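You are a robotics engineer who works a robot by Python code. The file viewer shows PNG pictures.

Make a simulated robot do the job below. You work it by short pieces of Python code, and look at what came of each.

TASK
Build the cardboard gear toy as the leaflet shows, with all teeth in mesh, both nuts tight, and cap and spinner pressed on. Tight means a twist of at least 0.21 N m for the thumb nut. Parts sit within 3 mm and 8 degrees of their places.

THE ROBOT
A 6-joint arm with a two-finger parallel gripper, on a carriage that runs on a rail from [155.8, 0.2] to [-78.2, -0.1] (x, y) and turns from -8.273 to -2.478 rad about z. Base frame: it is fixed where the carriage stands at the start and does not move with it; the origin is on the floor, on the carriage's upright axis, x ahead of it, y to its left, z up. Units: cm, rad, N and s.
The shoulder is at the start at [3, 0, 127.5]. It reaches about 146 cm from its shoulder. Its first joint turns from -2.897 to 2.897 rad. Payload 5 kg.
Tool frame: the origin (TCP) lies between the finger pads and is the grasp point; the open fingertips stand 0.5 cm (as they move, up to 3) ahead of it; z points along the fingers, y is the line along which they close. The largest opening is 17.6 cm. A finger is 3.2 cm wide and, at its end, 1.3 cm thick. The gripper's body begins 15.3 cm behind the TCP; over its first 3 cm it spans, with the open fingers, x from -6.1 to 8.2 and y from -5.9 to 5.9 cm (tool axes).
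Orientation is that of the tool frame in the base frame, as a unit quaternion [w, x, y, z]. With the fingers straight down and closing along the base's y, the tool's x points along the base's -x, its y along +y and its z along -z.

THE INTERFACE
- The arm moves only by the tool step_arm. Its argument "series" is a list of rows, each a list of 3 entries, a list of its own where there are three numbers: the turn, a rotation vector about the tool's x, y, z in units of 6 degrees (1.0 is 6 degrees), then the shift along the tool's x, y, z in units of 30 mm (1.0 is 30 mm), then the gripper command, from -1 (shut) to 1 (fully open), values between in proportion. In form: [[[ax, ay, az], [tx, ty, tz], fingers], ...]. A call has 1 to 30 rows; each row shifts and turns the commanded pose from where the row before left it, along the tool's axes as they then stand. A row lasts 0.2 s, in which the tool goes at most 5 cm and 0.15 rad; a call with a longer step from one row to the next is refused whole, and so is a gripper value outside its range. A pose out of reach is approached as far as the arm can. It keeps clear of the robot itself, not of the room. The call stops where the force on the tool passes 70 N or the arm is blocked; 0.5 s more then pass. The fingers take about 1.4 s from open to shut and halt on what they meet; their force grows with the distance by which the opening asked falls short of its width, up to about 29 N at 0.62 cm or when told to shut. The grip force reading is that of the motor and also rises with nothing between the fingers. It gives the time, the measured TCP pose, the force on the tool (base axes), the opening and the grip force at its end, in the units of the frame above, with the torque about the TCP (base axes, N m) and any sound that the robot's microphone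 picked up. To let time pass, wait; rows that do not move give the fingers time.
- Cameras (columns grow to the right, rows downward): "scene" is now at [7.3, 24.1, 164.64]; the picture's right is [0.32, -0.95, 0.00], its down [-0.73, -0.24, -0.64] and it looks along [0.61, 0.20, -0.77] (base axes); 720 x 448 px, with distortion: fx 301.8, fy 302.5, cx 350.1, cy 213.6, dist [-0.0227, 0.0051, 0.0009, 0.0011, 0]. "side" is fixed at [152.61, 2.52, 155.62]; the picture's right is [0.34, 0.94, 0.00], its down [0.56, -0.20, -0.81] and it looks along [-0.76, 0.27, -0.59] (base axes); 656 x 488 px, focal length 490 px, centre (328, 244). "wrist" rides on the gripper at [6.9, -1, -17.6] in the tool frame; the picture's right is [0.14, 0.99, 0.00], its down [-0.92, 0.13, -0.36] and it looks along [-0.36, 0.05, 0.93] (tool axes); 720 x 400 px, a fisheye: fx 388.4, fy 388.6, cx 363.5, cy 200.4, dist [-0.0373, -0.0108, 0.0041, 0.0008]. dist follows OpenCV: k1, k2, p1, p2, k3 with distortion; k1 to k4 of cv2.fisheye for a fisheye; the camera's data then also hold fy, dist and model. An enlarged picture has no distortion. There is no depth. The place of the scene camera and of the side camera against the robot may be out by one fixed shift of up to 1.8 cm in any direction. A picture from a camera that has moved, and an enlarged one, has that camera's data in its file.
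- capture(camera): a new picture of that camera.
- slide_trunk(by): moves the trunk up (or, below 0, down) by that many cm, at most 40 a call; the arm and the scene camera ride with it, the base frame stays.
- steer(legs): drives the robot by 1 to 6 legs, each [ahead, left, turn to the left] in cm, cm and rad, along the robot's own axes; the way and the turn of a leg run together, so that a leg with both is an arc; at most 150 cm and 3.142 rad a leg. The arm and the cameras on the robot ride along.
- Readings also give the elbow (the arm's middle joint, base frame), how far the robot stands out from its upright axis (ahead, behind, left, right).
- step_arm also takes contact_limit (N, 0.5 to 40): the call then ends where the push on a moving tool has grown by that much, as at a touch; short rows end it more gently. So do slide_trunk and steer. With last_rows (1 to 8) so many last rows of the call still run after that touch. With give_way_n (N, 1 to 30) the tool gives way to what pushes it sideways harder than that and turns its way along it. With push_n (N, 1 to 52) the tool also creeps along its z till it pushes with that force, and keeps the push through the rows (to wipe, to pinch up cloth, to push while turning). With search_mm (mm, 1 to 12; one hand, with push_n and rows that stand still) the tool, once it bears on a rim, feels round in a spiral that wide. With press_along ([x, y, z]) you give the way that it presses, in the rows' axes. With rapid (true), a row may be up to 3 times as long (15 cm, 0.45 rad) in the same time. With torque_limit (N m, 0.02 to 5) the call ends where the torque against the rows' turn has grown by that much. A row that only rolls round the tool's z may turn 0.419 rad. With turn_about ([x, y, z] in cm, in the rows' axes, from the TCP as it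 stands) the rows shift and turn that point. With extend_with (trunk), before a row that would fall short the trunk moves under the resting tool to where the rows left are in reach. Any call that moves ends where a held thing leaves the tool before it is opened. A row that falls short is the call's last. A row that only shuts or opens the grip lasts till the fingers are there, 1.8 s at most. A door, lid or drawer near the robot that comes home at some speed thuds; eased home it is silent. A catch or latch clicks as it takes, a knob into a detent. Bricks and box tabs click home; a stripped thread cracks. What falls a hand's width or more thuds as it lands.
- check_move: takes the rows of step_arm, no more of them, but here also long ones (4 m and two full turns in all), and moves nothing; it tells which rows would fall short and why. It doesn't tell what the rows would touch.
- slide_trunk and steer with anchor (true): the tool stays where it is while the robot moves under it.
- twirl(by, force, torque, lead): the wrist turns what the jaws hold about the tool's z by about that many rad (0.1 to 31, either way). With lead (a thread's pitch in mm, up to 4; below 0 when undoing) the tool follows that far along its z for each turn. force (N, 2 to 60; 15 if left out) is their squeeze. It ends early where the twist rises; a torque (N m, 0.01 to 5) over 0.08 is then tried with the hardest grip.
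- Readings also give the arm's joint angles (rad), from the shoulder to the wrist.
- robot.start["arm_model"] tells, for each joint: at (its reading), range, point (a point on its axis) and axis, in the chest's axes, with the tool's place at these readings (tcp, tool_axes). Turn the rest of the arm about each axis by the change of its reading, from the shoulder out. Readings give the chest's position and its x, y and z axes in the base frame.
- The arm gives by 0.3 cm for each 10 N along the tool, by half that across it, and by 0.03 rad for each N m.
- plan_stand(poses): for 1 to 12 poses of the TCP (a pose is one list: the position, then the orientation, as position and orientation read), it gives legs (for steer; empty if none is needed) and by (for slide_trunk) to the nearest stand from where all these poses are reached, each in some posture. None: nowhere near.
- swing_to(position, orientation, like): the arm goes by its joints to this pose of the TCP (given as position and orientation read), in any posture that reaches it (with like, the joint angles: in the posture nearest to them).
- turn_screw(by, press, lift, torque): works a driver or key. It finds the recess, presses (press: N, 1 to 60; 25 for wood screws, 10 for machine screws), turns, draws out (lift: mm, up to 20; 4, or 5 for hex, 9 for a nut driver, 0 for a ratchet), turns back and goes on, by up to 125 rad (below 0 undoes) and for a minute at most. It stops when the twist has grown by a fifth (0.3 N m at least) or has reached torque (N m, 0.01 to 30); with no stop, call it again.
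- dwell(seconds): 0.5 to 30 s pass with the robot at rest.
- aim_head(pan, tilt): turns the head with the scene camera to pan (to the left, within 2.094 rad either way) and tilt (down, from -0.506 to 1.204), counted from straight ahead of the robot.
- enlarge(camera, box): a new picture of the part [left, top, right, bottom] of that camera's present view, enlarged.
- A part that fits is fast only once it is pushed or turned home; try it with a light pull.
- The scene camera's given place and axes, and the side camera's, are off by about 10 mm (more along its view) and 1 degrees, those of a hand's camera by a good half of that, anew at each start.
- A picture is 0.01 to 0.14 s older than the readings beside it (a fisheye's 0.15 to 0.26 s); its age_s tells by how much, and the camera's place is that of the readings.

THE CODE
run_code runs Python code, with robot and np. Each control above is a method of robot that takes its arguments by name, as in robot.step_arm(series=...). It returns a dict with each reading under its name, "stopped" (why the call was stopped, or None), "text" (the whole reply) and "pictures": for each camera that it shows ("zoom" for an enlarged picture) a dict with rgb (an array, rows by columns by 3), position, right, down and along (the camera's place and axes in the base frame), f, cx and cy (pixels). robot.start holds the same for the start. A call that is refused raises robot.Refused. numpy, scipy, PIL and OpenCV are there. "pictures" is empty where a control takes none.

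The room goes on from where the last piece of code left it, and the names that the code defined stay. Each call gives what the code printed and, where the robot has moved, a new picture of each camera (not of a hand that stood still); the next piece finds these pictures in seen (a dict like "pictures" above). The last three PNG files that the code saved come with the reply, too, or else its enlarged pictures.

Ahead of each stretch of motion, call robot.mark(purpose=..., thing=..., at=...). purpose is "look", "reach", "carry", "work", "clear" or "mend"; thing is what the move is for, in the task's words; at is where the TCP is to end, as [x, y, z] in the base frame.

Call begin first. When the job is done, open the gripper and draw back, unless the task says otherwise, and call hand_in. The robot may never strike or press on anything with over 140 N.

Request:
begin()

```text
The code runs in /workdir/runs/start0.
t: 0.0
position: [66.38, -16.12, 115.86]
orientation: [0.0, -0.001, 1.0, 0.0]
force: [-0.3, -0.6, 0.6]
wrist_torque: [-0.02, 0.0, -0.03]
opening: 17.61
finger_force: 0.1
joint angles: [0.248, 0.463, 0.0, 2.018, 0.0, 0.661, -0.248]
elbow: [34.94, -7.94, 183.51]
trunk travel left (down, up): [-24.2, 10.8]
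robot x, y, heading: [-0.07, -0.06, -0.002]
stands out: [178.8, 101.3, 37.4, 28.1]
chest position: [-0.06, -0.02, 127.47]
chest axes: [[1.0, 0.0, 0.0], [0.0, 1.0, 0.0], [0.0, 0.0, 1.0]]
head pan, tilt: [0.321, 0.874]
at 0 s; pictures: scene, wrist, side
```

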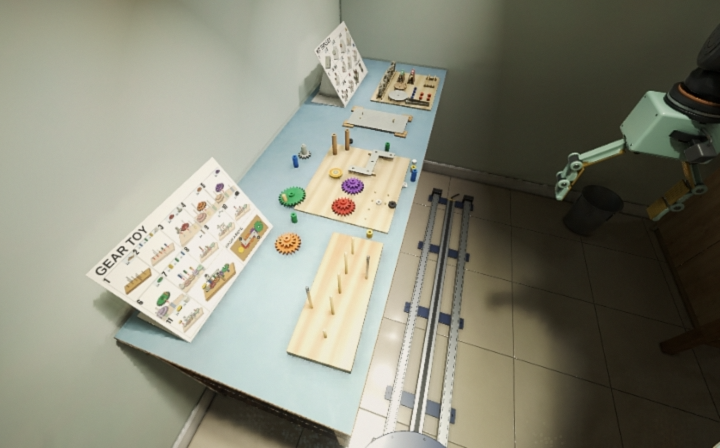

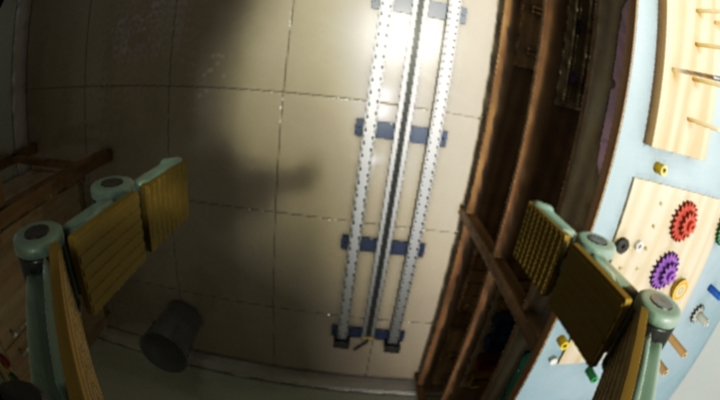

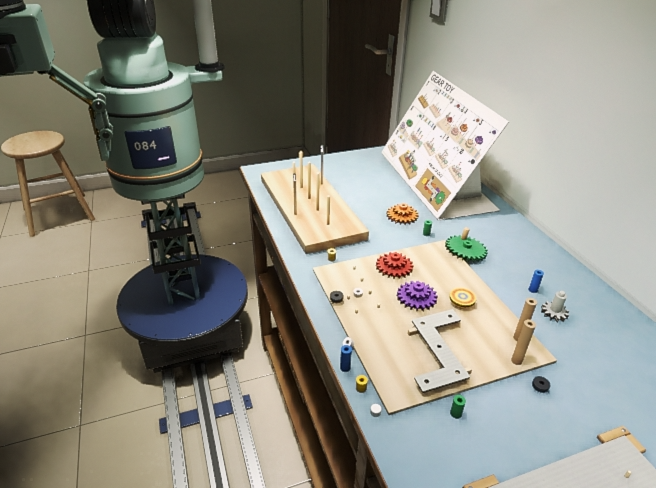

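```python
from PIL import Image
import json
print(robot.start.keys())
print(robot.start['arm_model'])
def save(p,name):
    Image.fromarray(p['rgb'] if isinstance(p,dict) else p).save(name)
r=robot.enlarge(camera='scene',box=[80,150,280,350]); z=r['pictures']['zoom']; print({k:v for k,v in z.items() if k!='rgb'}, z['rgb'].shape); print(r['text'])
save(z,'a.png')
r=robot.enlarge(camera='side',box=[375,65,515,225]); save(r['pictures']['zoom'],'b.png')
```

```text
dict_keys(['stopped', 'text', 't', 'position', 'orientation', 'force', 'wrist_torque', 'opening', 'finger_force', 'joint angles', 'elbow', 'trunk travel left (down, up)', 'robot x, y, heading', 'stands out', 'chest position', 'chest axes', 'head pan, tilt', 'pictures', 'arm_model'])
{'at': [0.24801, 0.46304, 0.0, 2.01743, 0.0, 0.66096, -0.24801], 'range': [[-2.86234, 2.86234], [-1.46608, 2.05949], [0.0, 0.0], [0.03491, 2.56563], [-2.86234, 2.86234], [-2.00713, 2.00713], [-3.00197, 3.00197]], 'point': [[3.0, 0.0, -17.8], [3.0, 0.0, 0.0], [11.44, -2.14, 17.44], [35.03, -8.11, 56.11], [47.44, -11.26, 46.99], [66.47, -16.08, 21.74], [66.47, -16.08, 14.74]], 'axis': [[0.0, 0.0, -1.0], [0.2456, 0.9694, 0.0], [0.0, 0.0, 0.0], [0.2456, 0.9694, 0.0], [0.5951, -0.1508, -0.7893], [0.2455, 0.9694, 0.0], [0.0, 0.0, -1.0]], 'slides': [False, False, False, False, False, False, False], 'tcp': [66.47, -16.08, -11.56], 'tool_axes': [[-1.0, 0.0, 0.0], [0.0, 1.0, 0.0], [0.0, 0.0, -1.0]]}
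{'position': array([  7.3 ,  24.1 , 164.64]), 'right': array([ 0.3155, -0.9489,  0.    ]), 'down': array([-0.7284, -0.2422, -0.6409]), 'along': array([ 0.6082,  0.2022, -0.7676]), 'f': 667.8, 'cx': 742.7, 'cy': 143.5, 'age_s': 0.033} (450, 720, 3)
2.21 times; it has an f, cx and cy of its own
at 0 s; pictures: a.png, b.png
```

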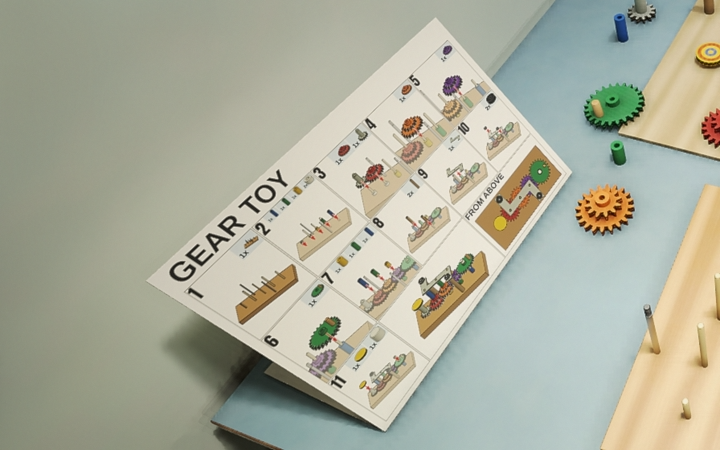

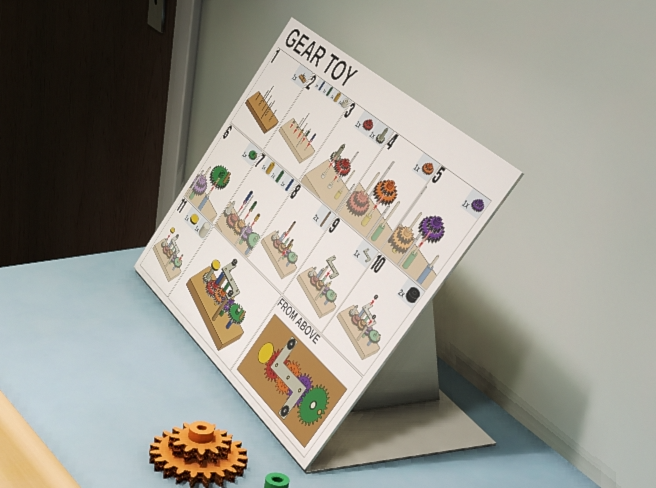

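```python
import cv2
def proj(p,X):
    X=np.asarray(X,float); d=X-p['position']
    x=d@p['right']; y=d@p['down']; z=d@p['along']
    m=p.get('model'); dist=p.get('dist')
    a=x/z;b=y/z
    fx=p['f']; fy=p.get('fy',fx)
    if dist is not None:
        if m and 'fish' in str(m):
            r=np.sqrt(a*a+b*b)+1e-12; th=np.arctan2(np.sqrt(x*x+y*y),z)
            td=th*(1+dist[0]*th**2+dist[1]*th**4+dist[2]*th**6+dist[3]*th**8)
            rr=np.sqrt(x*x+y*y)+1e-12
            a=x/rr*td;b=y/rr*td
        else:
            k1,k2,p1,p2,k3=dist; r2=a*a+b*b; k=1+k1*r2+k2*r2*r2+k3*r2**3
            a,b=a*k+2*p1*a*b+p2*(r2+2*a*a), b*k+p1*(r2+2*b*b)+2*p2*a*b
    return np.stack([fx*a+p['cx'],fy*b+p['cy']],-1)
def ray(p,u,v):
    fx=p['f']; fy=p.get('fy',fx); dist=p.get('dist'); m=p.get('model')
    a=(u-p['cx'])/fx;b=(v-p['cy'])/fy
    if dist is not None:
        K=np.array([[fx,0,p['cx']],[0,fy,p['cy']],[0,0,1.]])
        pt=np.array([[[u,v]]],float)
        if m and 'fish' in str(m): q=cv2.fisheye.undistortPoints(pt,K,np.array(dist,float))
        else: q=cv2.undistortPoints(pt,K,np.array(dist,float))
        a,b=q[0,0]
    d=p['along']+a*p['right']+b*p['down']
    return d/np.linalg.norm(d)
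def onz(p,u,v,z):
    d=ray(p,u,v); return p['position']+d*(z-p['position'][2])/d[2]
def tri(obs):
    A=np.zeros((3,3));b=np.zeros(3)
    for p,u,v in obs:
        d=ray(p,u,v);M=np.eye(3)-np.outer(d,d);A+=M;b+=M@p['position']
    X=np.linalg.solve(A,b)
    return X,[round(float(np.linalg.norm(np.cross(X-p['position'],ray(p,u,v)))),2) for p,u,v in obs]
S0=robot.start['pictures']
for k,p in S0.items(): print(k,{a:b for a,b in p.items() if a!='rgb'})
sc=S0['scene'];sd=S0['side']
cs=[((86,274),(432,70)),((213,157),(509,121)),((273,226),(437,219)),((190,343),(382,153))]
C=[]
for a,b in cs:
    X,e=tri([(sc,*a),(sd,*b)]);print(X,e);C.append(X)
```

```text
scene {'position': array([  7.3 ,  24.1 , 164.64]), 'right': array([ 0.3155, -0.9489,  0.    ]), 'down': array([-0.7284, -0.2422, -0.6409]), 'along': array([ 0.6082,  0.2022, -0.7676]), 'f': 301.8, 'cx': 350.1, 'cy': 213.6, 'fy': 302.5, 'dist': array([-0.0227,  0.0051,  0.0009,  0.0011,  0.    ]), 'model': 'radial', 'age_s': 0.033}
wrist {'position': array([ 59.43, -16.95, 133.58]), 'right': array([-1.375e-01,  9.905e-01,  5.000e-04]), 'down': array([0.9233, 0.128 , 0.3623]), 'along': array([ 0.3588,  0.0502, -0.9321]), 'f': 388.4, 'cx': 363.5, 'cy': 200.4, 'fy': 388.6, 'dist': array([-0.0373, -0.0108,  0.0041,  0.0008]), 'model': 'fisheye', 'age_s': 0.202}
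side {'position': array([152.61,   2.52, 155.62]), 'right': array([0.3381, 0.9411, 0.    ]), 'down': array([ 0.5576, -0.2004, -0.8055]), 'along': array([-0.7581,  0.2724, -0.5925]), 'f': 490.0, 'cx': 328.0, 'cy': 244.0, 'age_s': 0.1}
[ 18.2940341   85.26213311 109.28746106] [0.31, 0.31]
[ 59.44532301  83.27165699 108.57018555] [0.03, 0.03]
[58.30765983 68.30025964 82.78002351] [0.6, 0.6]
[16.93979791 70.99599488 82.94231365] [0.49, 0.49]
at 0 s; pictures: none, as the robot has not moved
```

```python
def zoom(cam,box):
    return robot.enlarge(camera=cam,box=[int(round(b)) for b in box])['pictures']['zoom']
def mosaic(cam,base,P,tile=(110,68)):
    # P: HxWx3 world pts
    uv=proj(base,P); H,W=P.shape[:2]
    out=np.zeros((H,W,3),np.float32); best=np.full((H,W),-1e9)
    u0,v0=np.floor(uv.reshape(-1,2).min(0));u1,v1=np.ceil(uv.reshape(-1,2).max(0))
    h,w=base['rgb'].shape[:2]
    for v in np.arange(v0,v1,tile[1]-8):
        for u in np.arange(u0,u1,tile[0]-8):
            m=(uv[...,0]>=u)&(uv[...,0]<u+tile[0])&(uv[...,1]>=v)&(uv[...,1]<v+tile[1])
            if not m.any(): continue
            uu=max(0,min(u,w-tile[0]));vv=max(0,min(v,h-tile[1]))
            z=zoom(cam,[uu,vv,uu+tile[0],vv+tile[1]])
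            q=proj(z,P).astype(np.float32); zh,zw=z['rgb'].shape[:2]
            im=cv2.remap(z['rgb'],q[...,0],q[...,1],cv2.INTER_CUBIC)
            s=np.minimum(np.minimum(q[...,0],zw-q[...,0]),np.minimum(q[...,1],zh-q[...,1]))
            k=(s>best)&(s>0); out[k]=im[k]; best[k]=s[k]
    return out.astype(np.uint8)
def quad(C,W,H):
    s=np.linspace(0,1,W)[None,:,None];t=np.linspace(0,1,H)[:,None,None]
    return (1-t)*((1-s)*C[0]+s*C[1])+t*((1-s)*C[3]+s*C[2])
P=quad(C,2400,1760)
L1=mosaic('scene',sc,P,(118,73))
save(L1,'leaf1.png')
L2=mosaic('side',sd,P,(108,80))
save(L2,'leaf2.png')
```

```text
at 0 s; pictures: none, as the robot has not moved
```

View /workdir/runs/start0/leaf1.png

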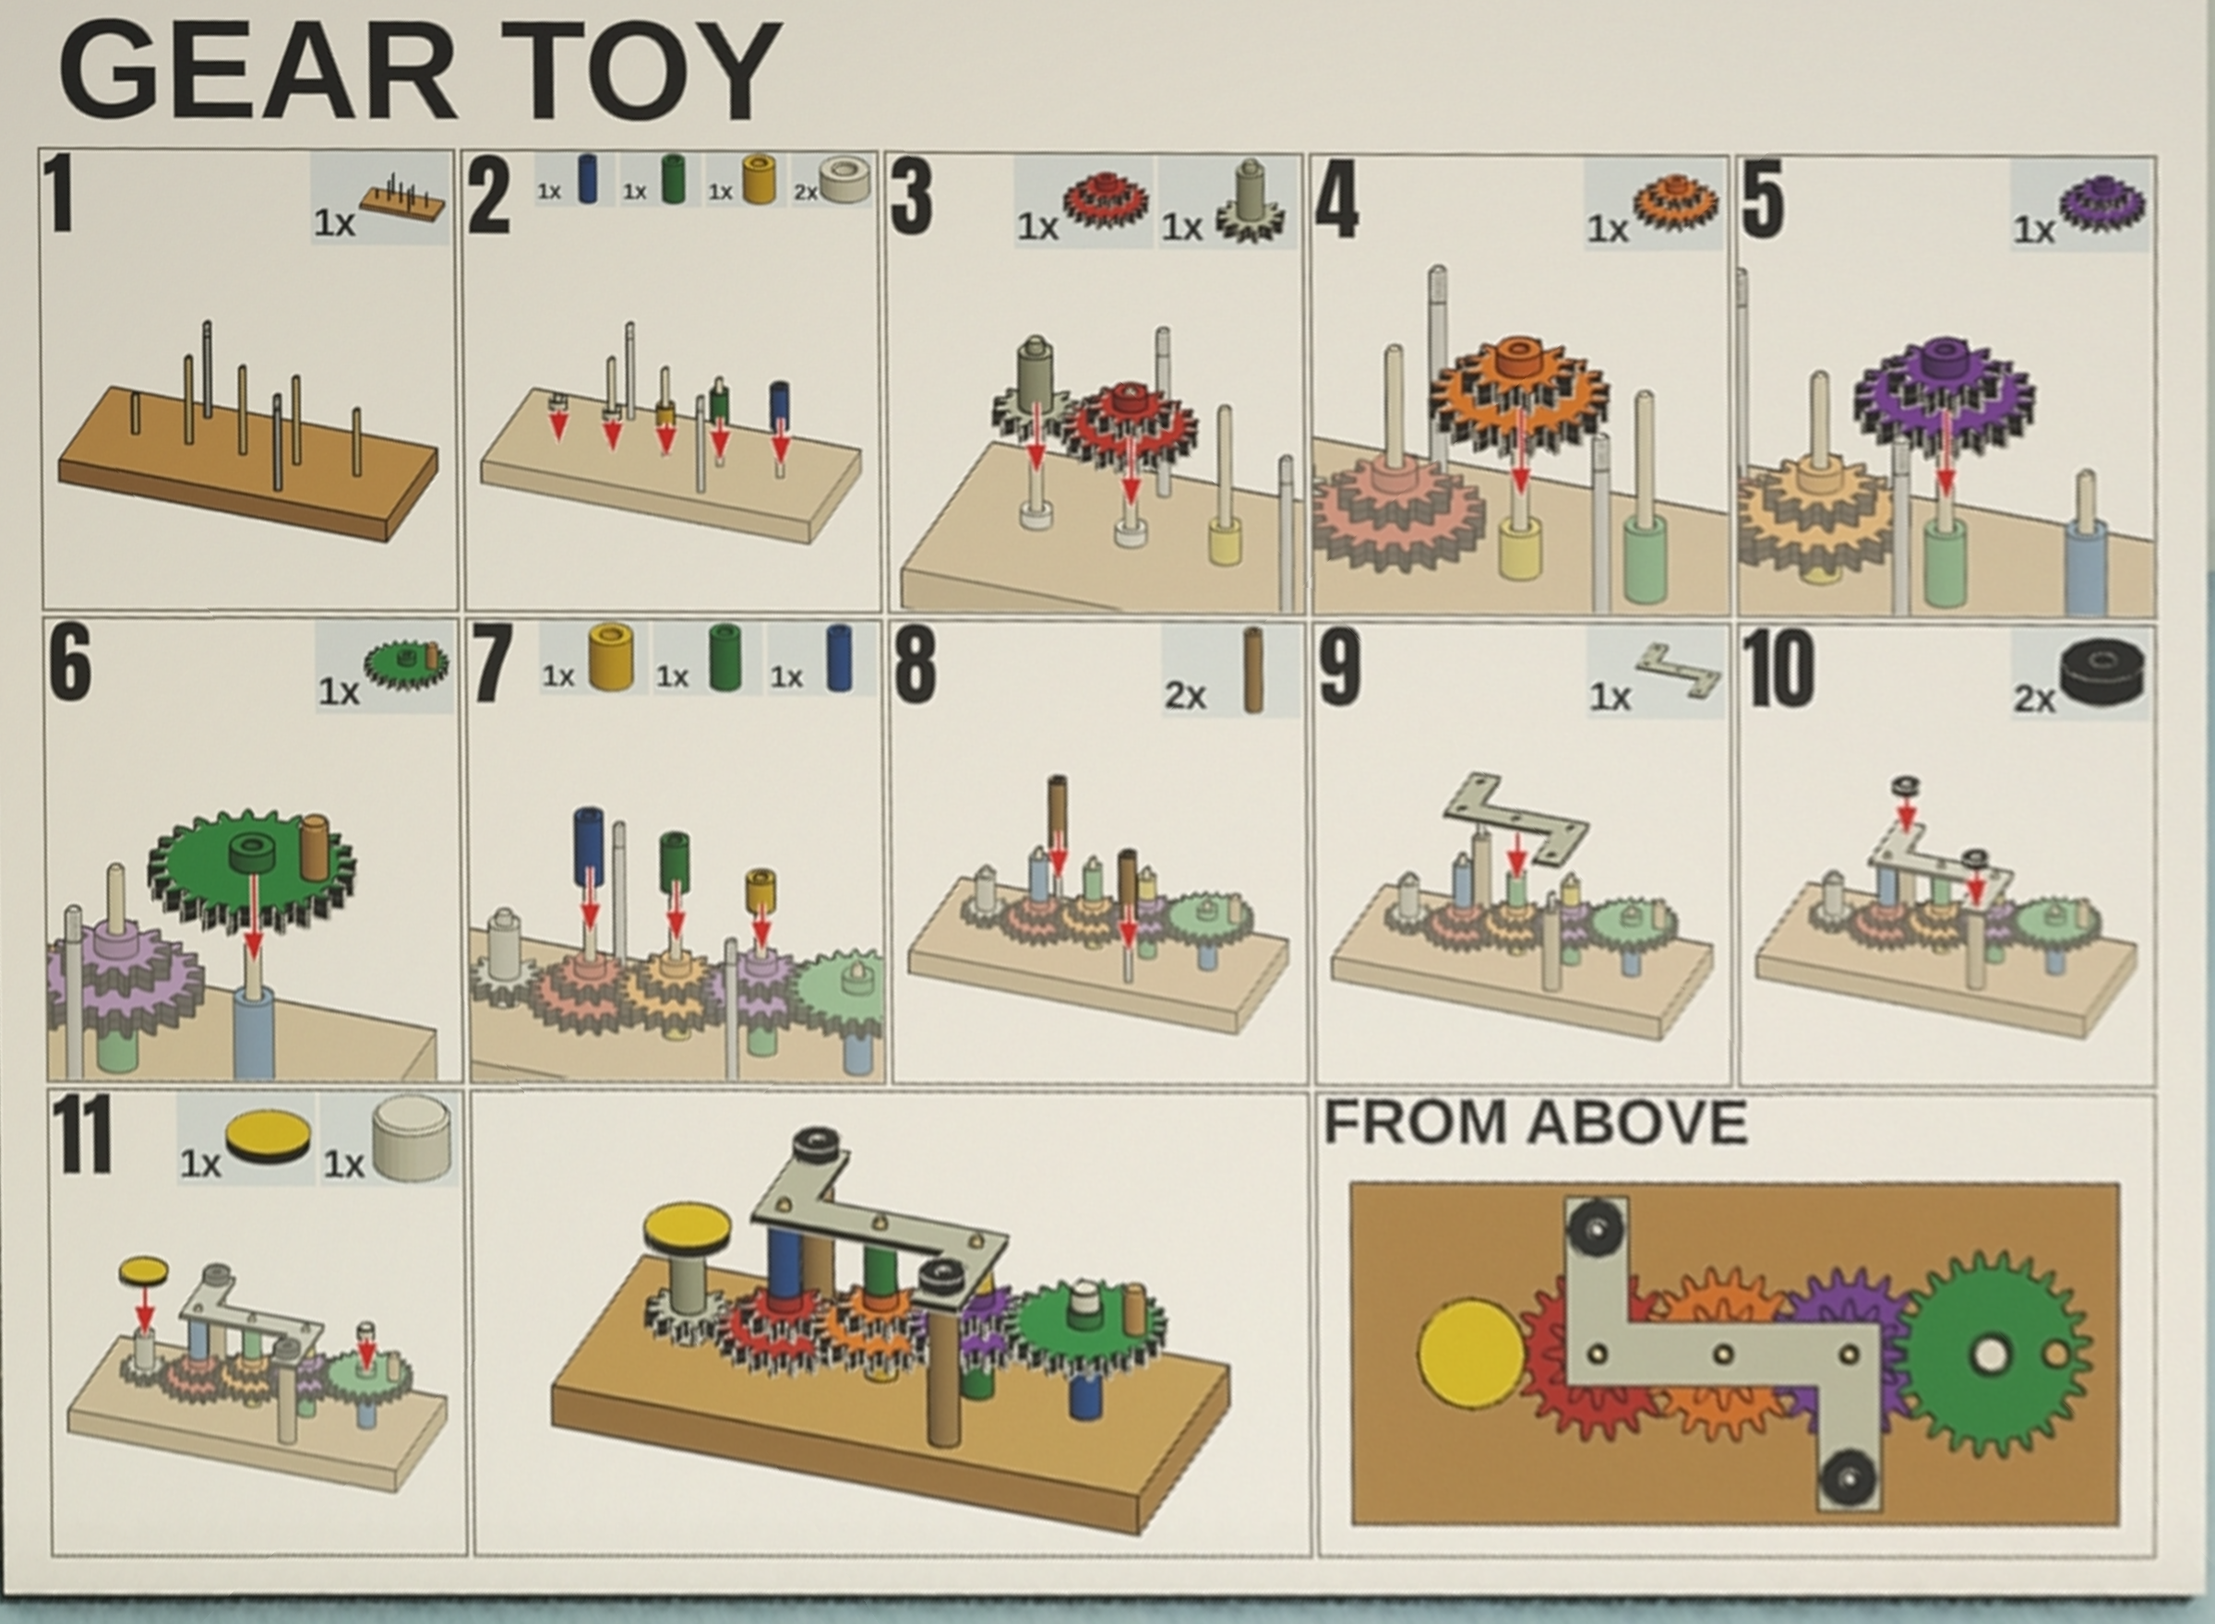

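View /workdir/runs/start0/leaf2.png

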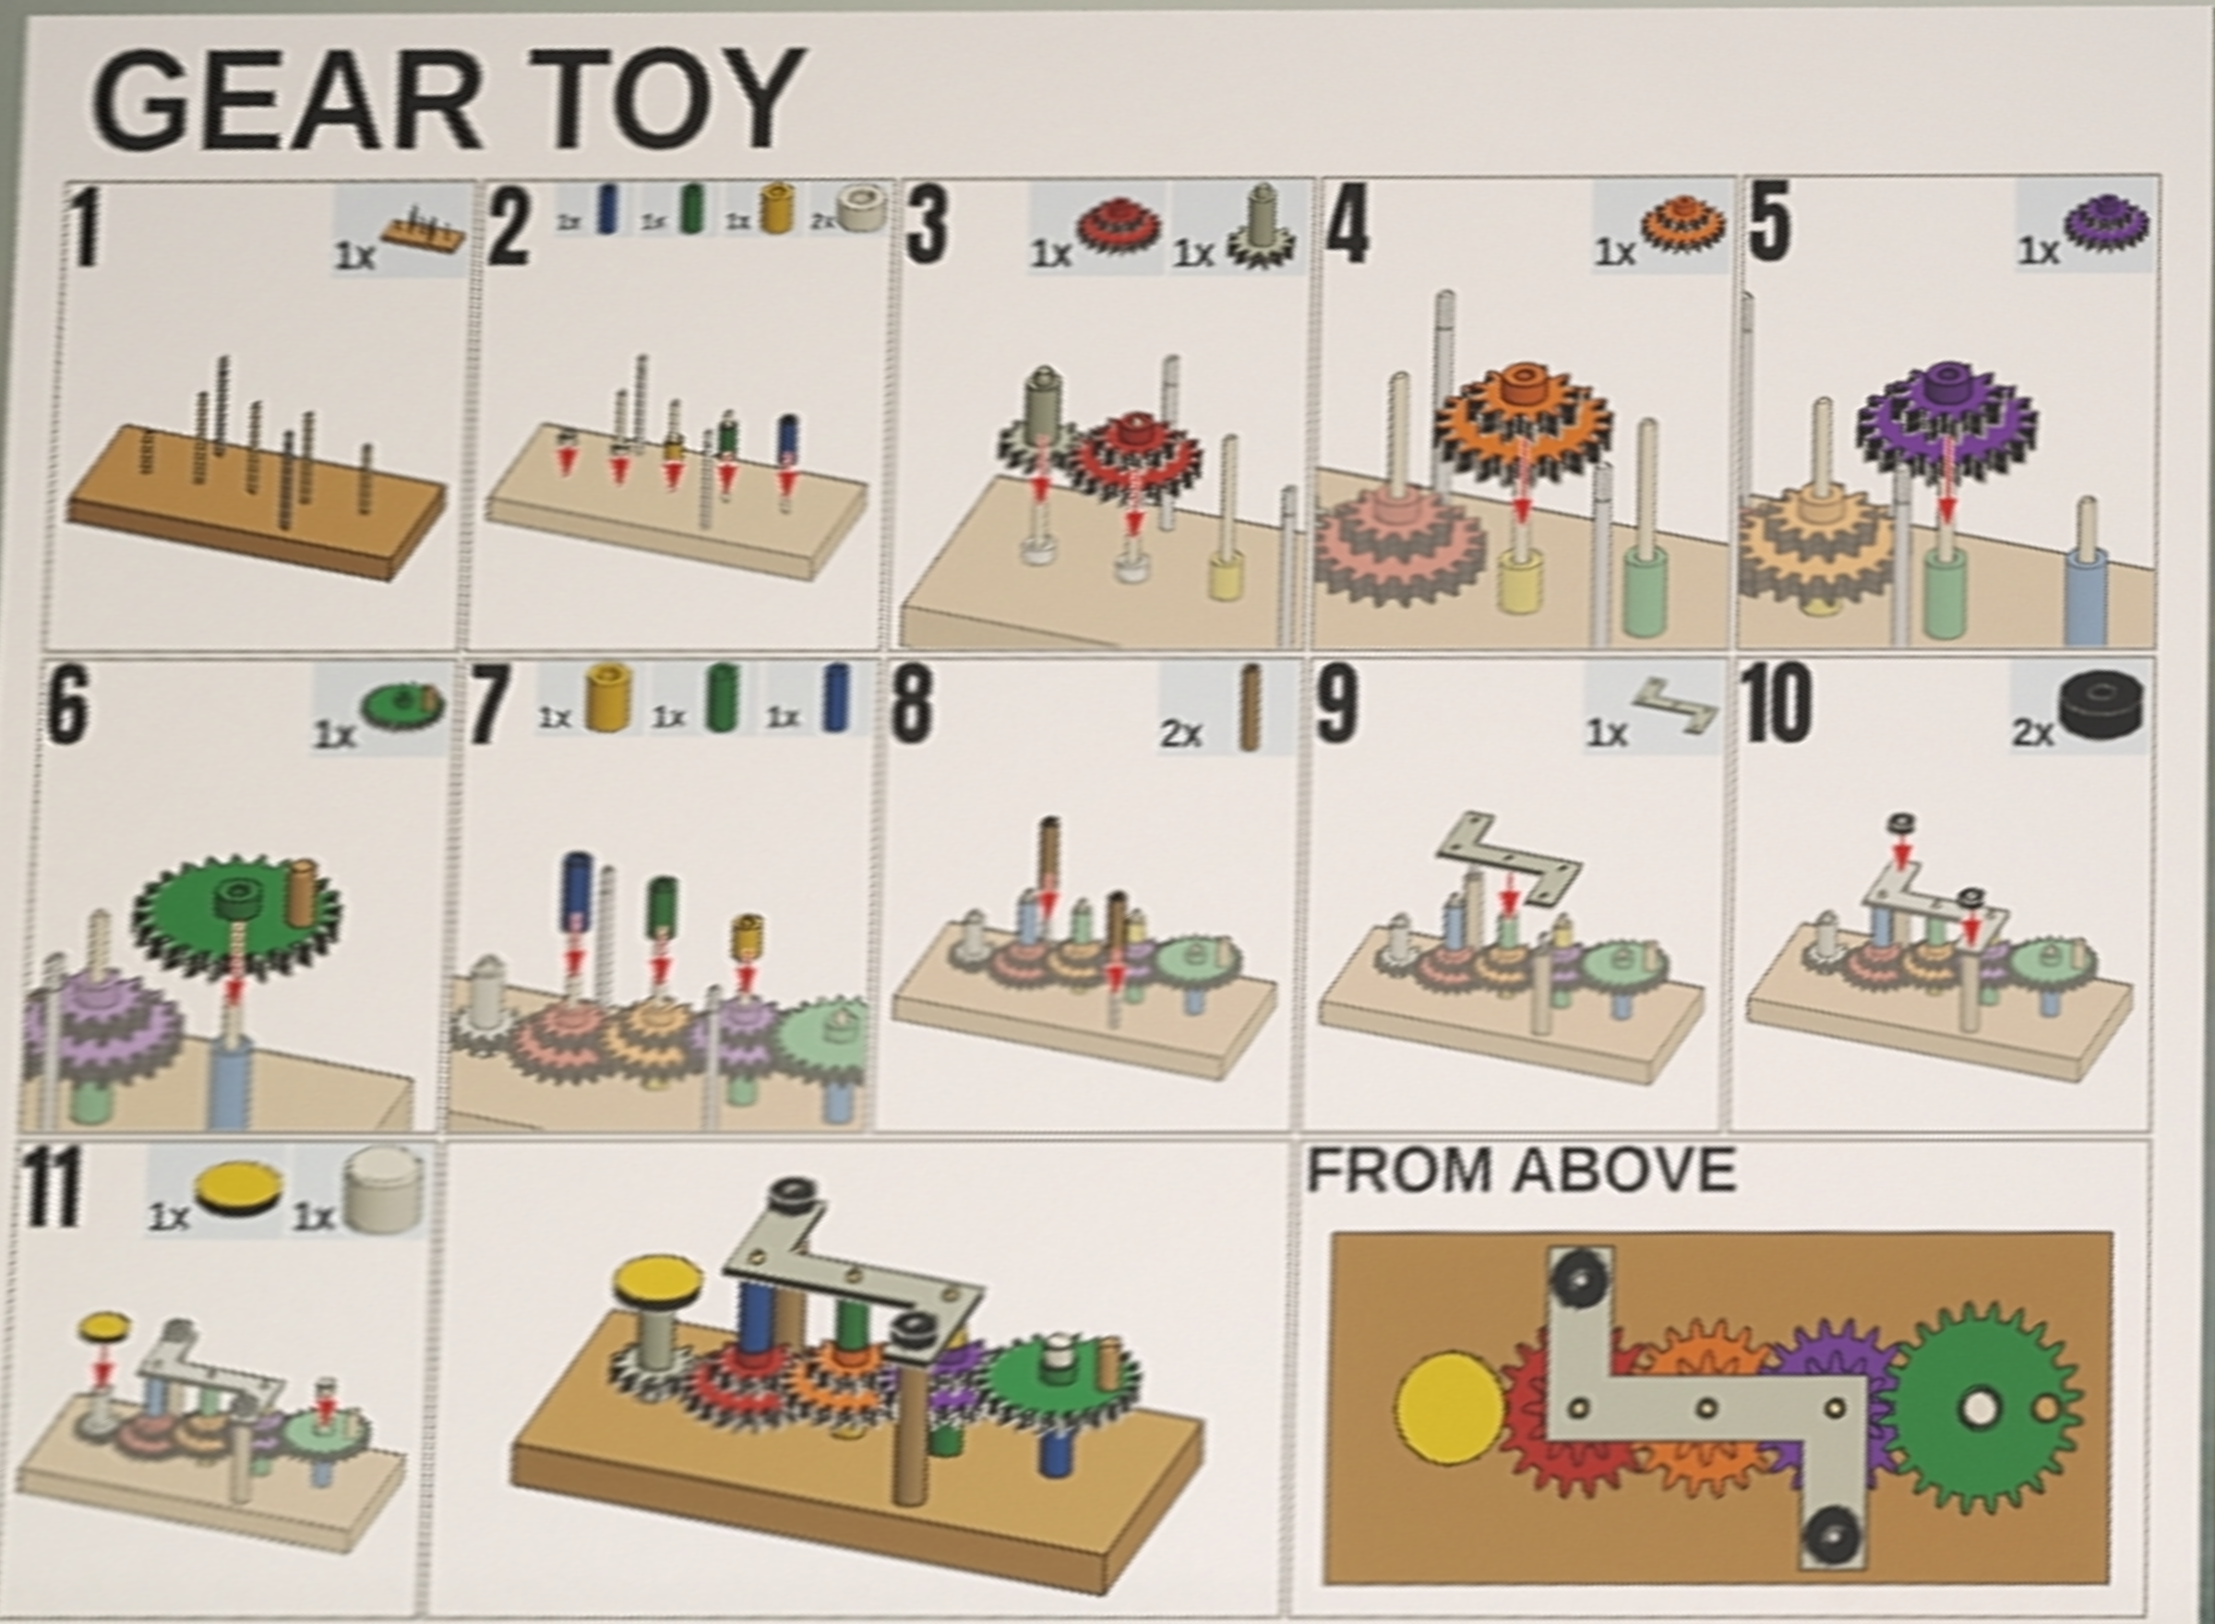

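```python
def bigview(cam,base,box,s=6,name=None):
    # undistorted virtual camera, s times
    l,t,r,b=box
    W=int((r-l)*s);H=int((b-t)*s)
    f=base['f']*s;cx=(base['cx']-l)*s;cy=(base['cy']-t)*s
    u,v=np.meshgrid(np.arange(W),np.arange(H))
    P=base['position']+100*(base['along']+((u-cx)/f)[...,None]*base['right']+((v-cy)/f)[...,None]*base['down'])
    tile={'scene':(118,73),'side':(108,80),'wrist':(118,66)}[cam]
    im=mosaic(cam,base,P,tile)
    p=dict(rgb=im,position=base['position'],right=base['right'],down=base['down'],along=base['along'],f=f,cx=cx,cy=cy)
    if name: save(im,name)
    return p
A0=bigview('scene',sc,[265,120,430,380],6,'A0.png')
B0=bigview('side',sd,[250,135,590,430],6,'B0.png')
```

```text
at 0 s; pictures: A0.png
```

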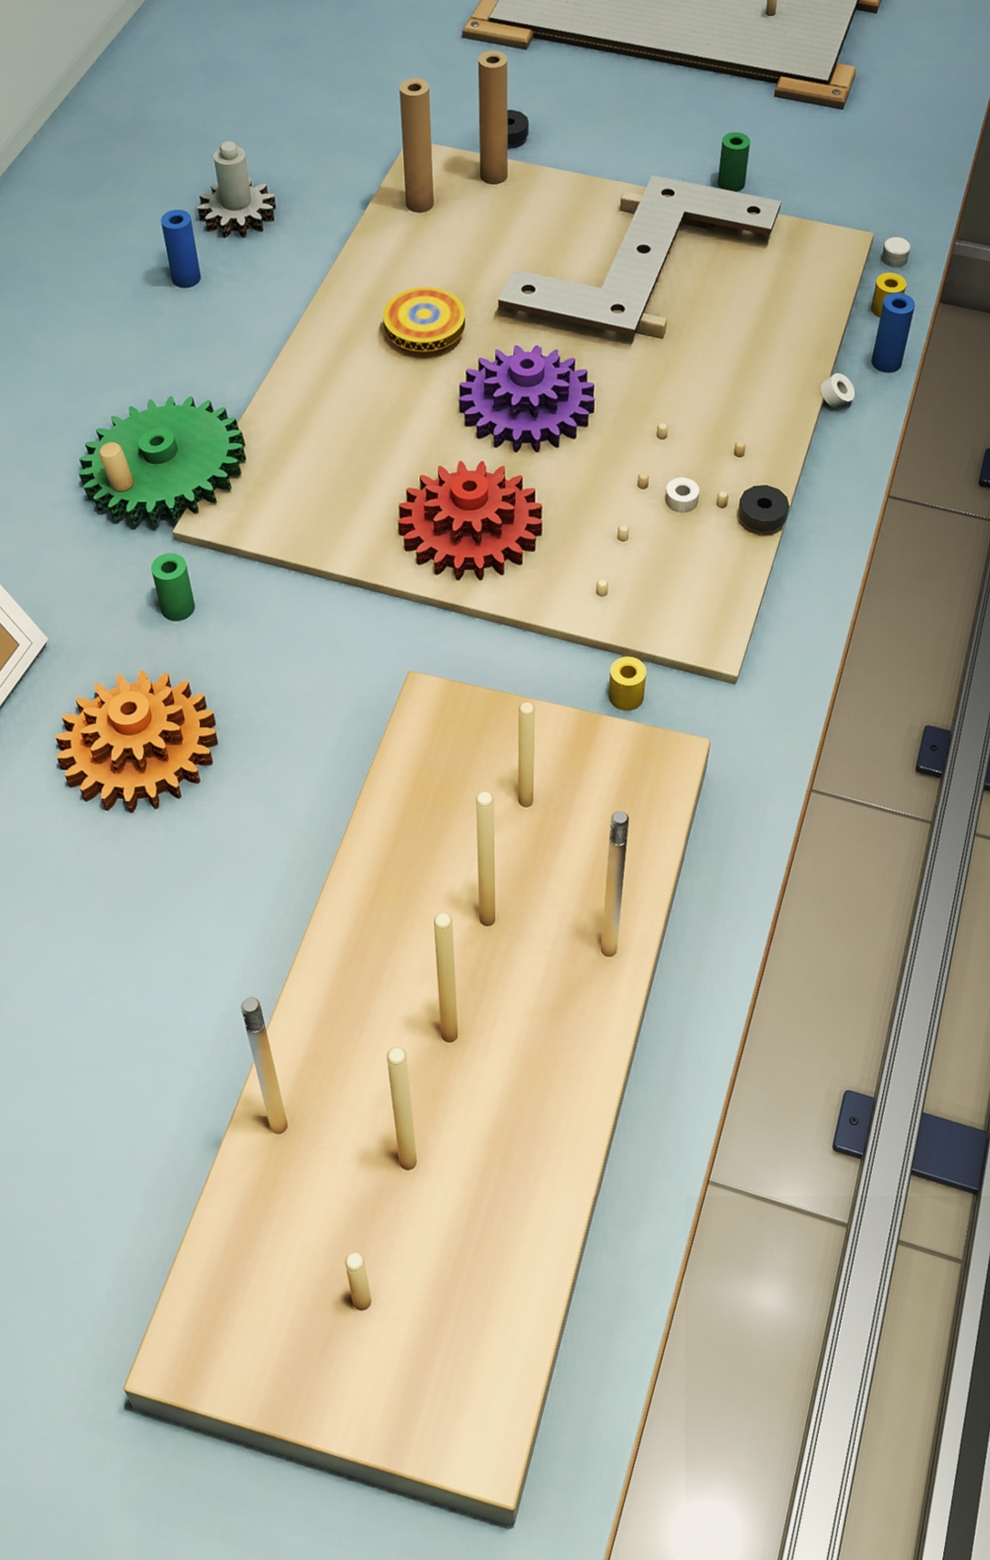

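View /workdir/runs/start0/A0.png

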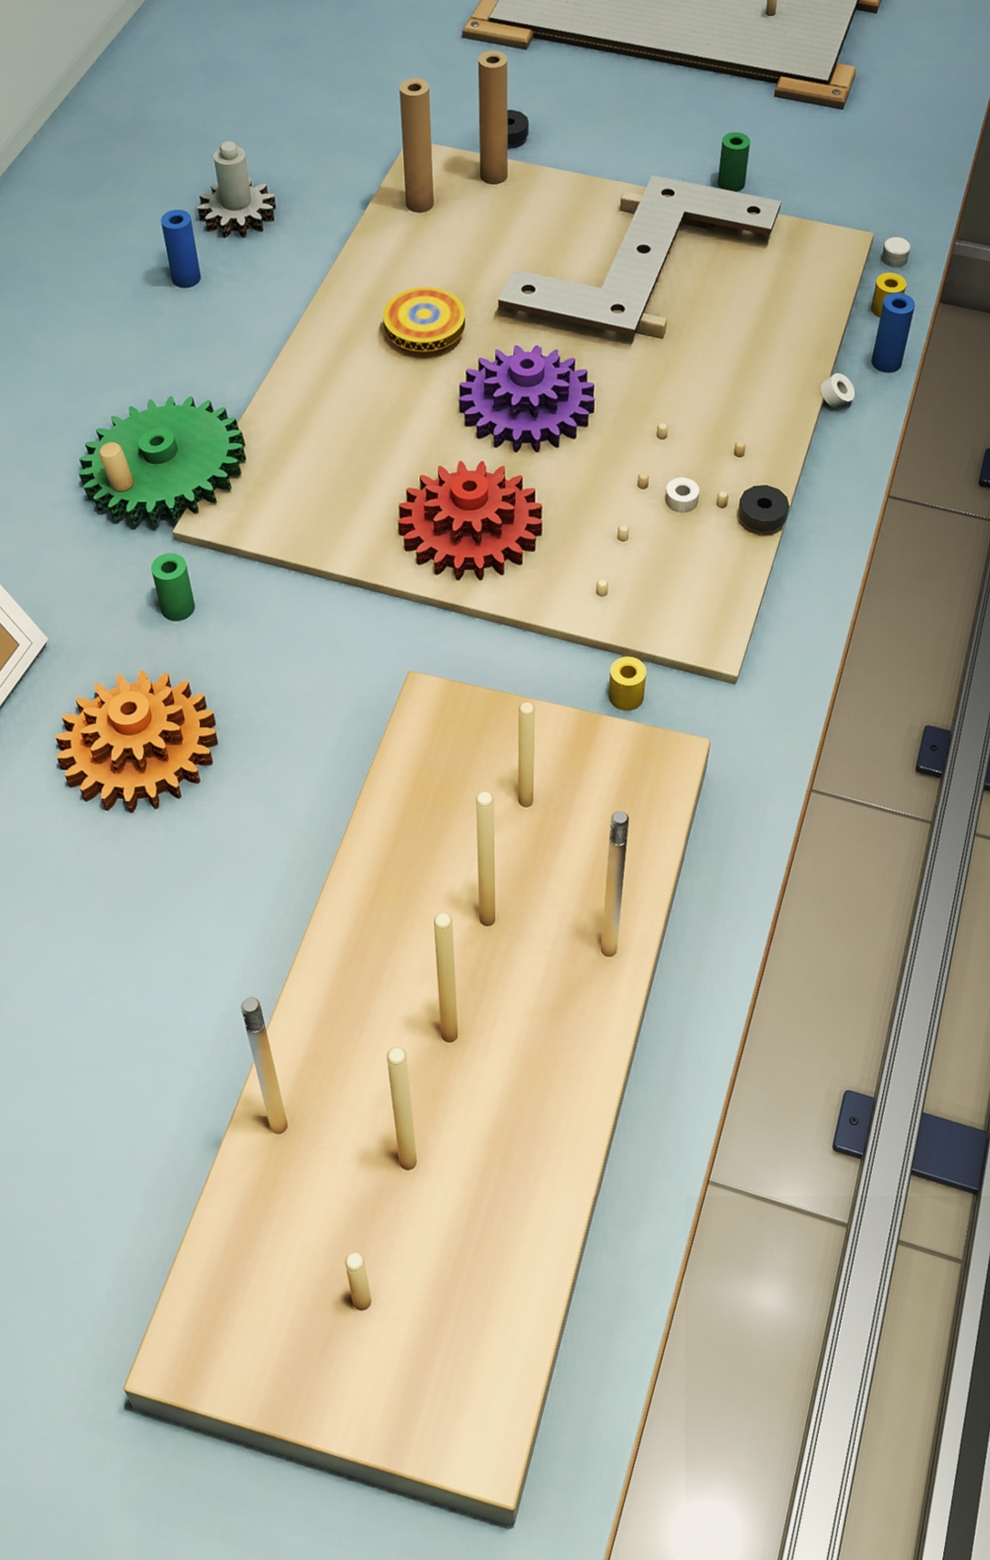

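View /workdir/runs/start0/B0.png

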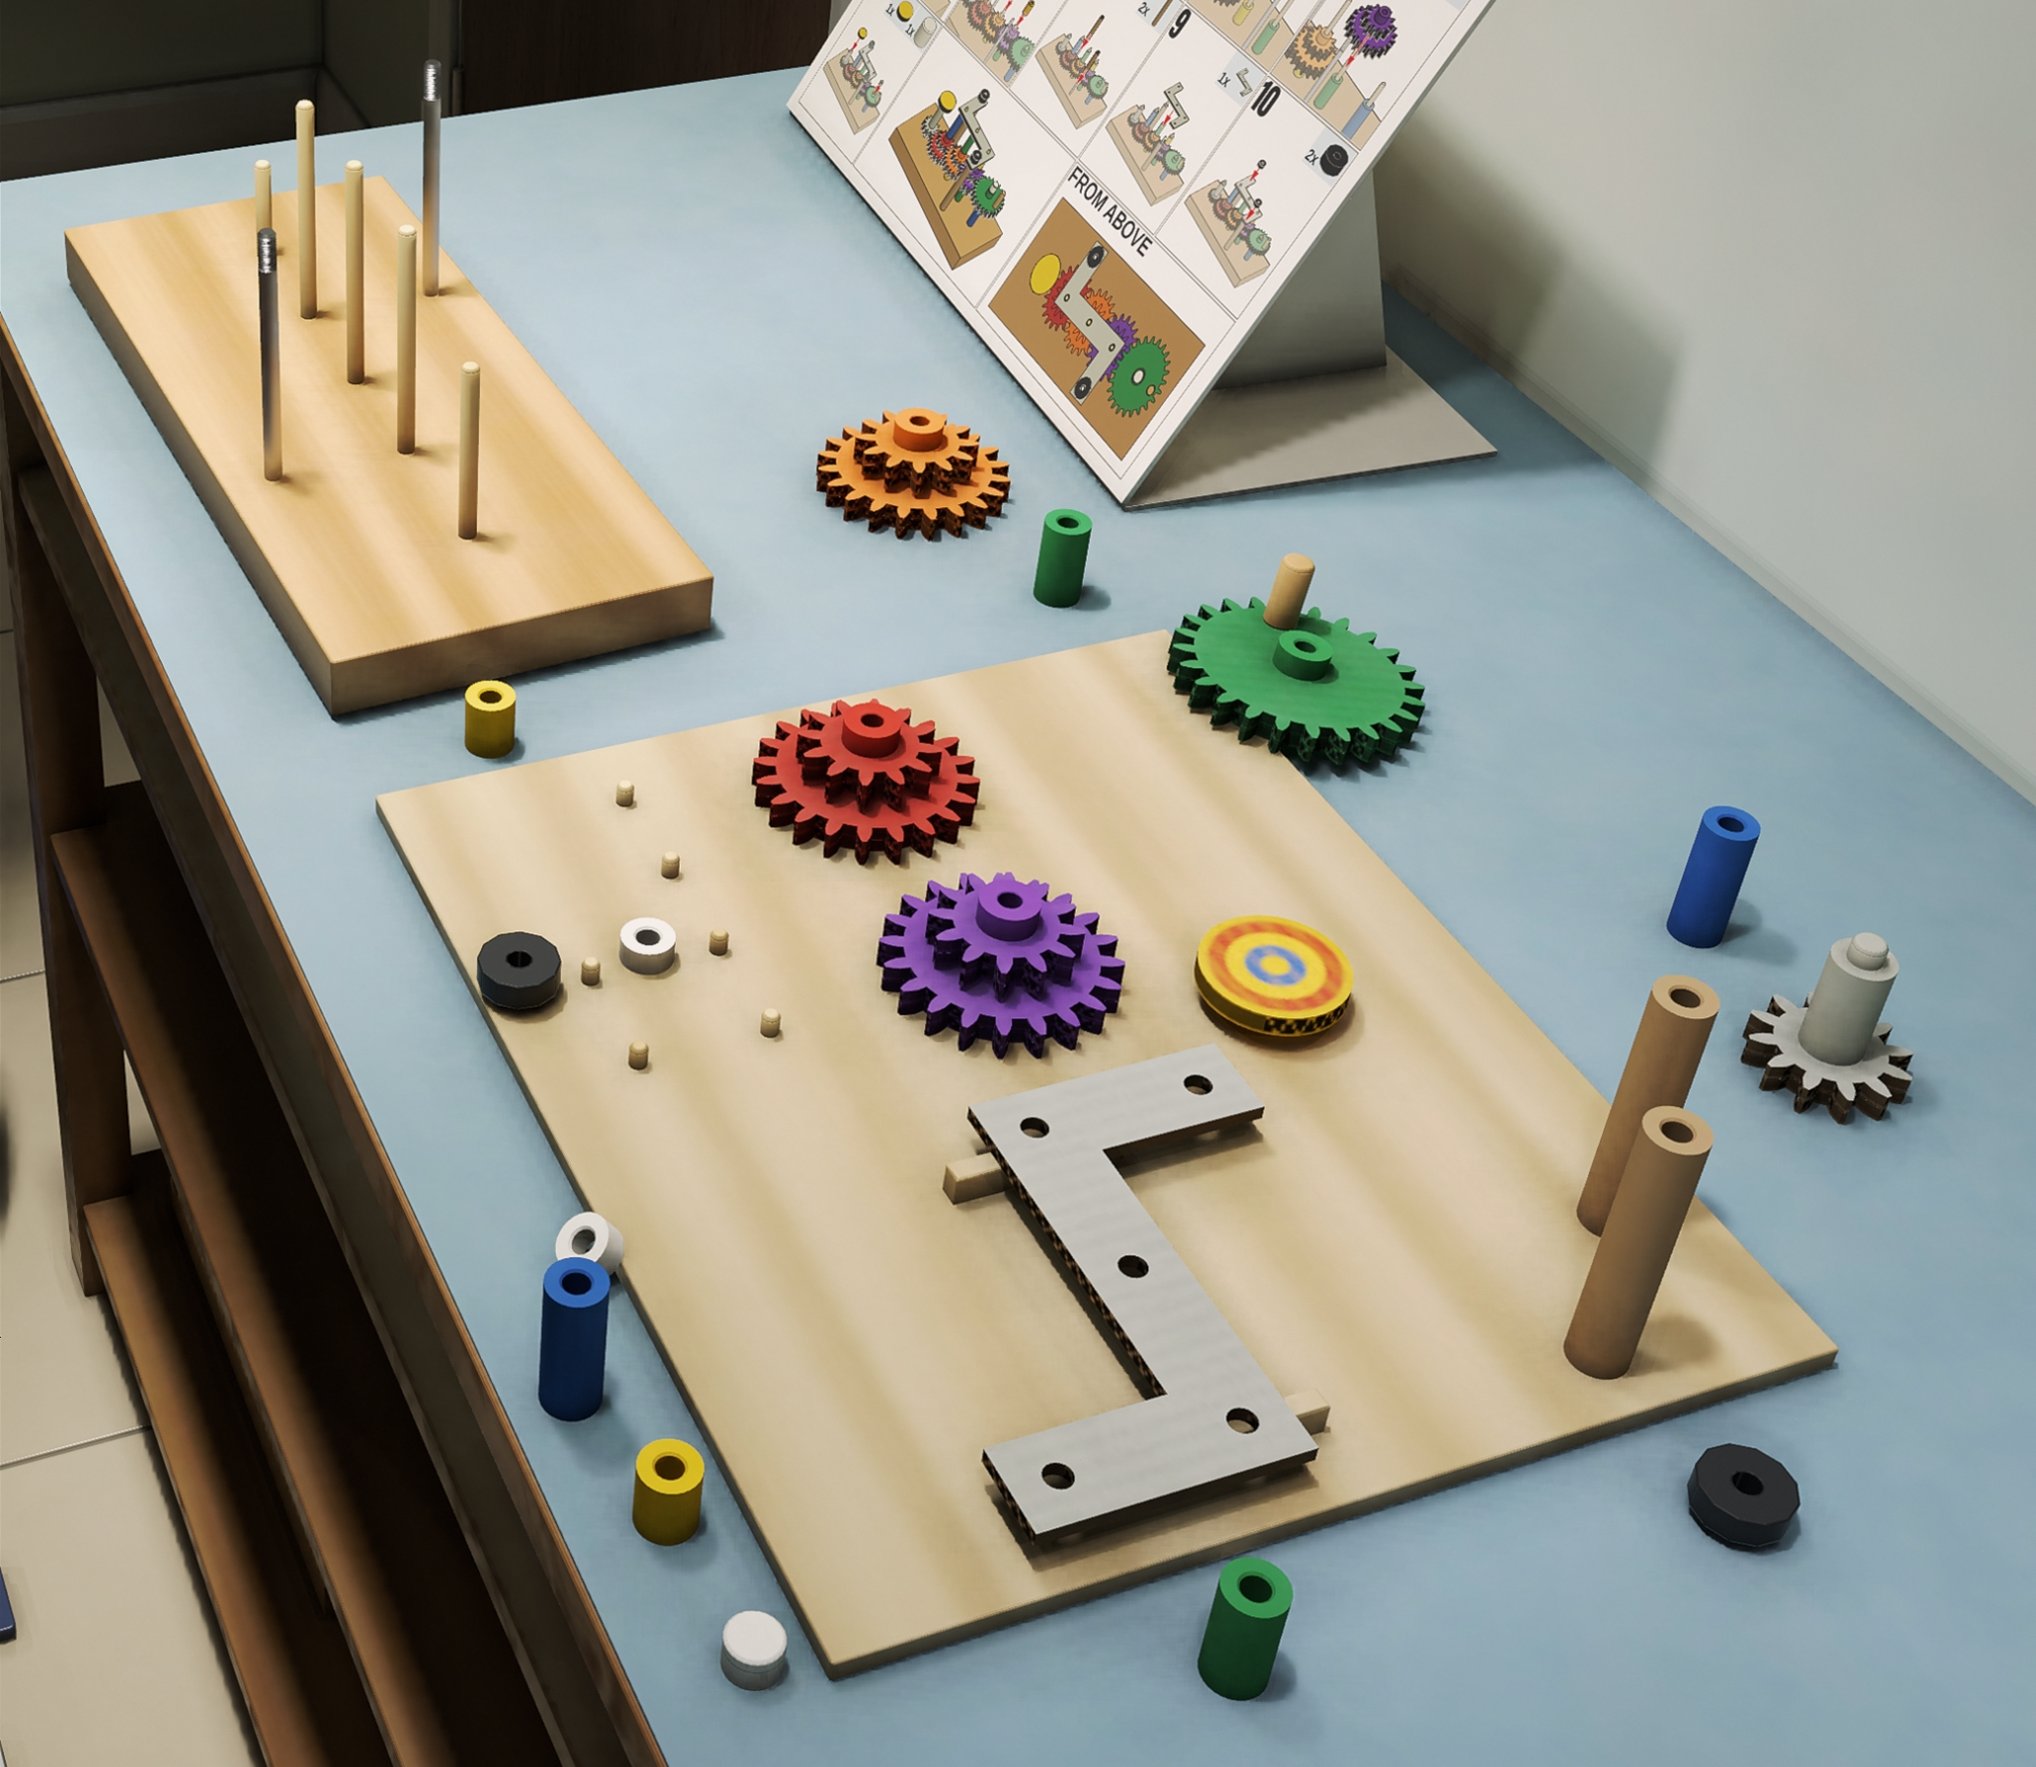

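```python
corr={
'P1':((354,1262),(263,165)),'P2':((397,1055),(305,105)),'P3':((443,920),(354,166)),'P4':((485,798),(407,231)),'P5':((526,708),(471,368)),
'B1':((251,1004),(433,64)),'B2':((620,818),(267,233)),
'bc1':((408,672),(714,577)),'bc2':((710,740),(333,664)),'bc3':((125,1390),(384,177)),'bc4':((515,1508),(65,231)),
'tc1':((174,535),(1168,631)),'tc2':((738,675),(377,799)),'tc3':((873,233),(833,1666)),'tc4':((406,143),(1841,1352)),
'y1':((628,670),(491,697)),'g1':((170,566),(1070,523)),'orange':((128,709),(920,421)),'red':((469,486),(874,721)),'purple':((527,364),(1011,901)),
'green':((156,441),(1307,648)),'knob':((111,451),(1298,563)),'b1':((177,219),(1734,825)),'grey':((228,149),(1873,946)),
's1':((414,87),(1688,999)),'s2':((492,59),(1680,1132)),'n2':((511,122),(1749,1485)),'g2':((736,141),(1258,1590)),'cap':((897,246),(756,1638)),
'y2':((891,283),(671,1469)),'b2':((899,303),(577,1284)),'w2':((842,388),(584,1243)),'w1':((682,490),(649,939)),'n1':((764,503),(519,960)),'spin':((424,313),(1277,966)),
'h1':((528,289),(1200,1086)),'h2':((617,308),(1036,1129)),'h3':((643,248),(1135,1268)),'h4':((667,192),(1244,1422)),'h5':((753,210),(1060,1478)),
'k1':((602,584),(626,788)),'k2':((623,529),(672,859)),'k3':((643,477),(720,937)),'k4':((662,427),(772,1016)),'k5':((722,495),(591,965)),'k6':((740,445),(639,1050))}
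X0={}
for k,(a,b) in corr.items():
    X,e=tri([(A0,*a),(B0,*b)]);X0[k]=X;print(k,X.round(2),e)
save(zoom('scene',[540,40,720,240]),'a.png')
save(zoom('side',[0,0,160,170]),'b.png')
```

```text
P1 [28.89 37.22 90.85] [0.72, 0.72]
P2 [35.2  37.52 96.82] [0.66, 0.66]
P3 [41.45 37.83 96.71] [0.67, 0.67]
P4 [47.73 38.13 96.62] [0.66, 0.66]
P5 [54.77 38.49 93.81] [0.69, 0.69]
B1 [34.97 43.67 97.79] [0.6, 0.6]
B2 [47.96 32.01 97.72] [0.71, 0.71]
bc1 [60.74 47.15 85.28] [0.66, 0.66]
bc2 [61.53 30.32 85.43] [0.83, 0.83]
bc3 [22.61 45.26 85.8 ] [0.63, 0.63]
bc4 [23.44 28.51 86.05] [0.83, 0.83]
tc1 [67.62 64.96 82.72] [0.39, 0.39]
tc2 [67.73 30.11 83.26] [0.84, 0.84]
tc3 [108.44  30.39  82.34] [0.84, 0.84]
tc4 [108.45  65.59  81.76] [0.36, 0.36]
y1 [64.95 35.8  84.85] [0.8, 0.8]
g1 [63.02 62.47 85.95] [0.47, 0.47]
orange [53.38 60.29 85.91] [0.54, 0.54]
red [73.49 48.15 86.62] [0.59, 0.59]
purple [84.42 48.2  86.39] [0.56, 0.56]
green [72.71 68.21 84.59] [0.46, 0.46]
knob [69.58 69.36 86.5 ] [0.41, 0.41]
b1 [89.97 74.72 86.73] [0.3, 0.3]
grey [97.43 74.35 87.17] [0.25, 0.25]
s1 [101.51  61.97  92.2 ] [0.31, 0.31]
s2 [106.19  58.05  92.15] [0.35, 0.35]
n2 [112.22  58.67  82.61] [0.36, 0.36]
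g2 [111.88  41.54  85.09] [0.61, 0.61]
cap [107.11  28.53  82.76] [0.83, 0.83]
y2 [101.7   28.12  84.05] [0.84, 0.84]
b2 [96.47 27.09 87.05] [0.85, 0.85]
w2 [91.8  29.25 83.24] [0.83, 0.83]
w1 [79.48 36.59 83.95] [0.78, 0.78]
n1 [79.53 31.57 84.5 ] [0.83, 0.83]
spin [88.81 56.73 84.39] [0.5, 0.5]
h1 [93.16 50.99 84.38] [0.54, 0.54]
h2 [93.14 44.79 84.45] [0.64, 0.64]
h3 [99.56 44.85 84.32] [0.62, 0.62]
h4 [105.97  44.92  84.17] [0.62, 0.62]
h5 [105.95  38.7   84.18] [0.69, 0.69]
k1 [71.04 39.1  83.91] [0.75, 0.75]
k2 [75.49 39.15 83.84] [0.73, 0.73]
k3 [79.98 39.17 83.7 ] [0.75, 0.75]
k4 [84.42 39.21 83.67] [0.73, 0.73]
k5 [79.95 34.18 83.83] [0.83, 0.83]
k6 [84.45 34.18 83.68] [0.81, 0.81]
at 0 s; pictures: a.png, b.png
```

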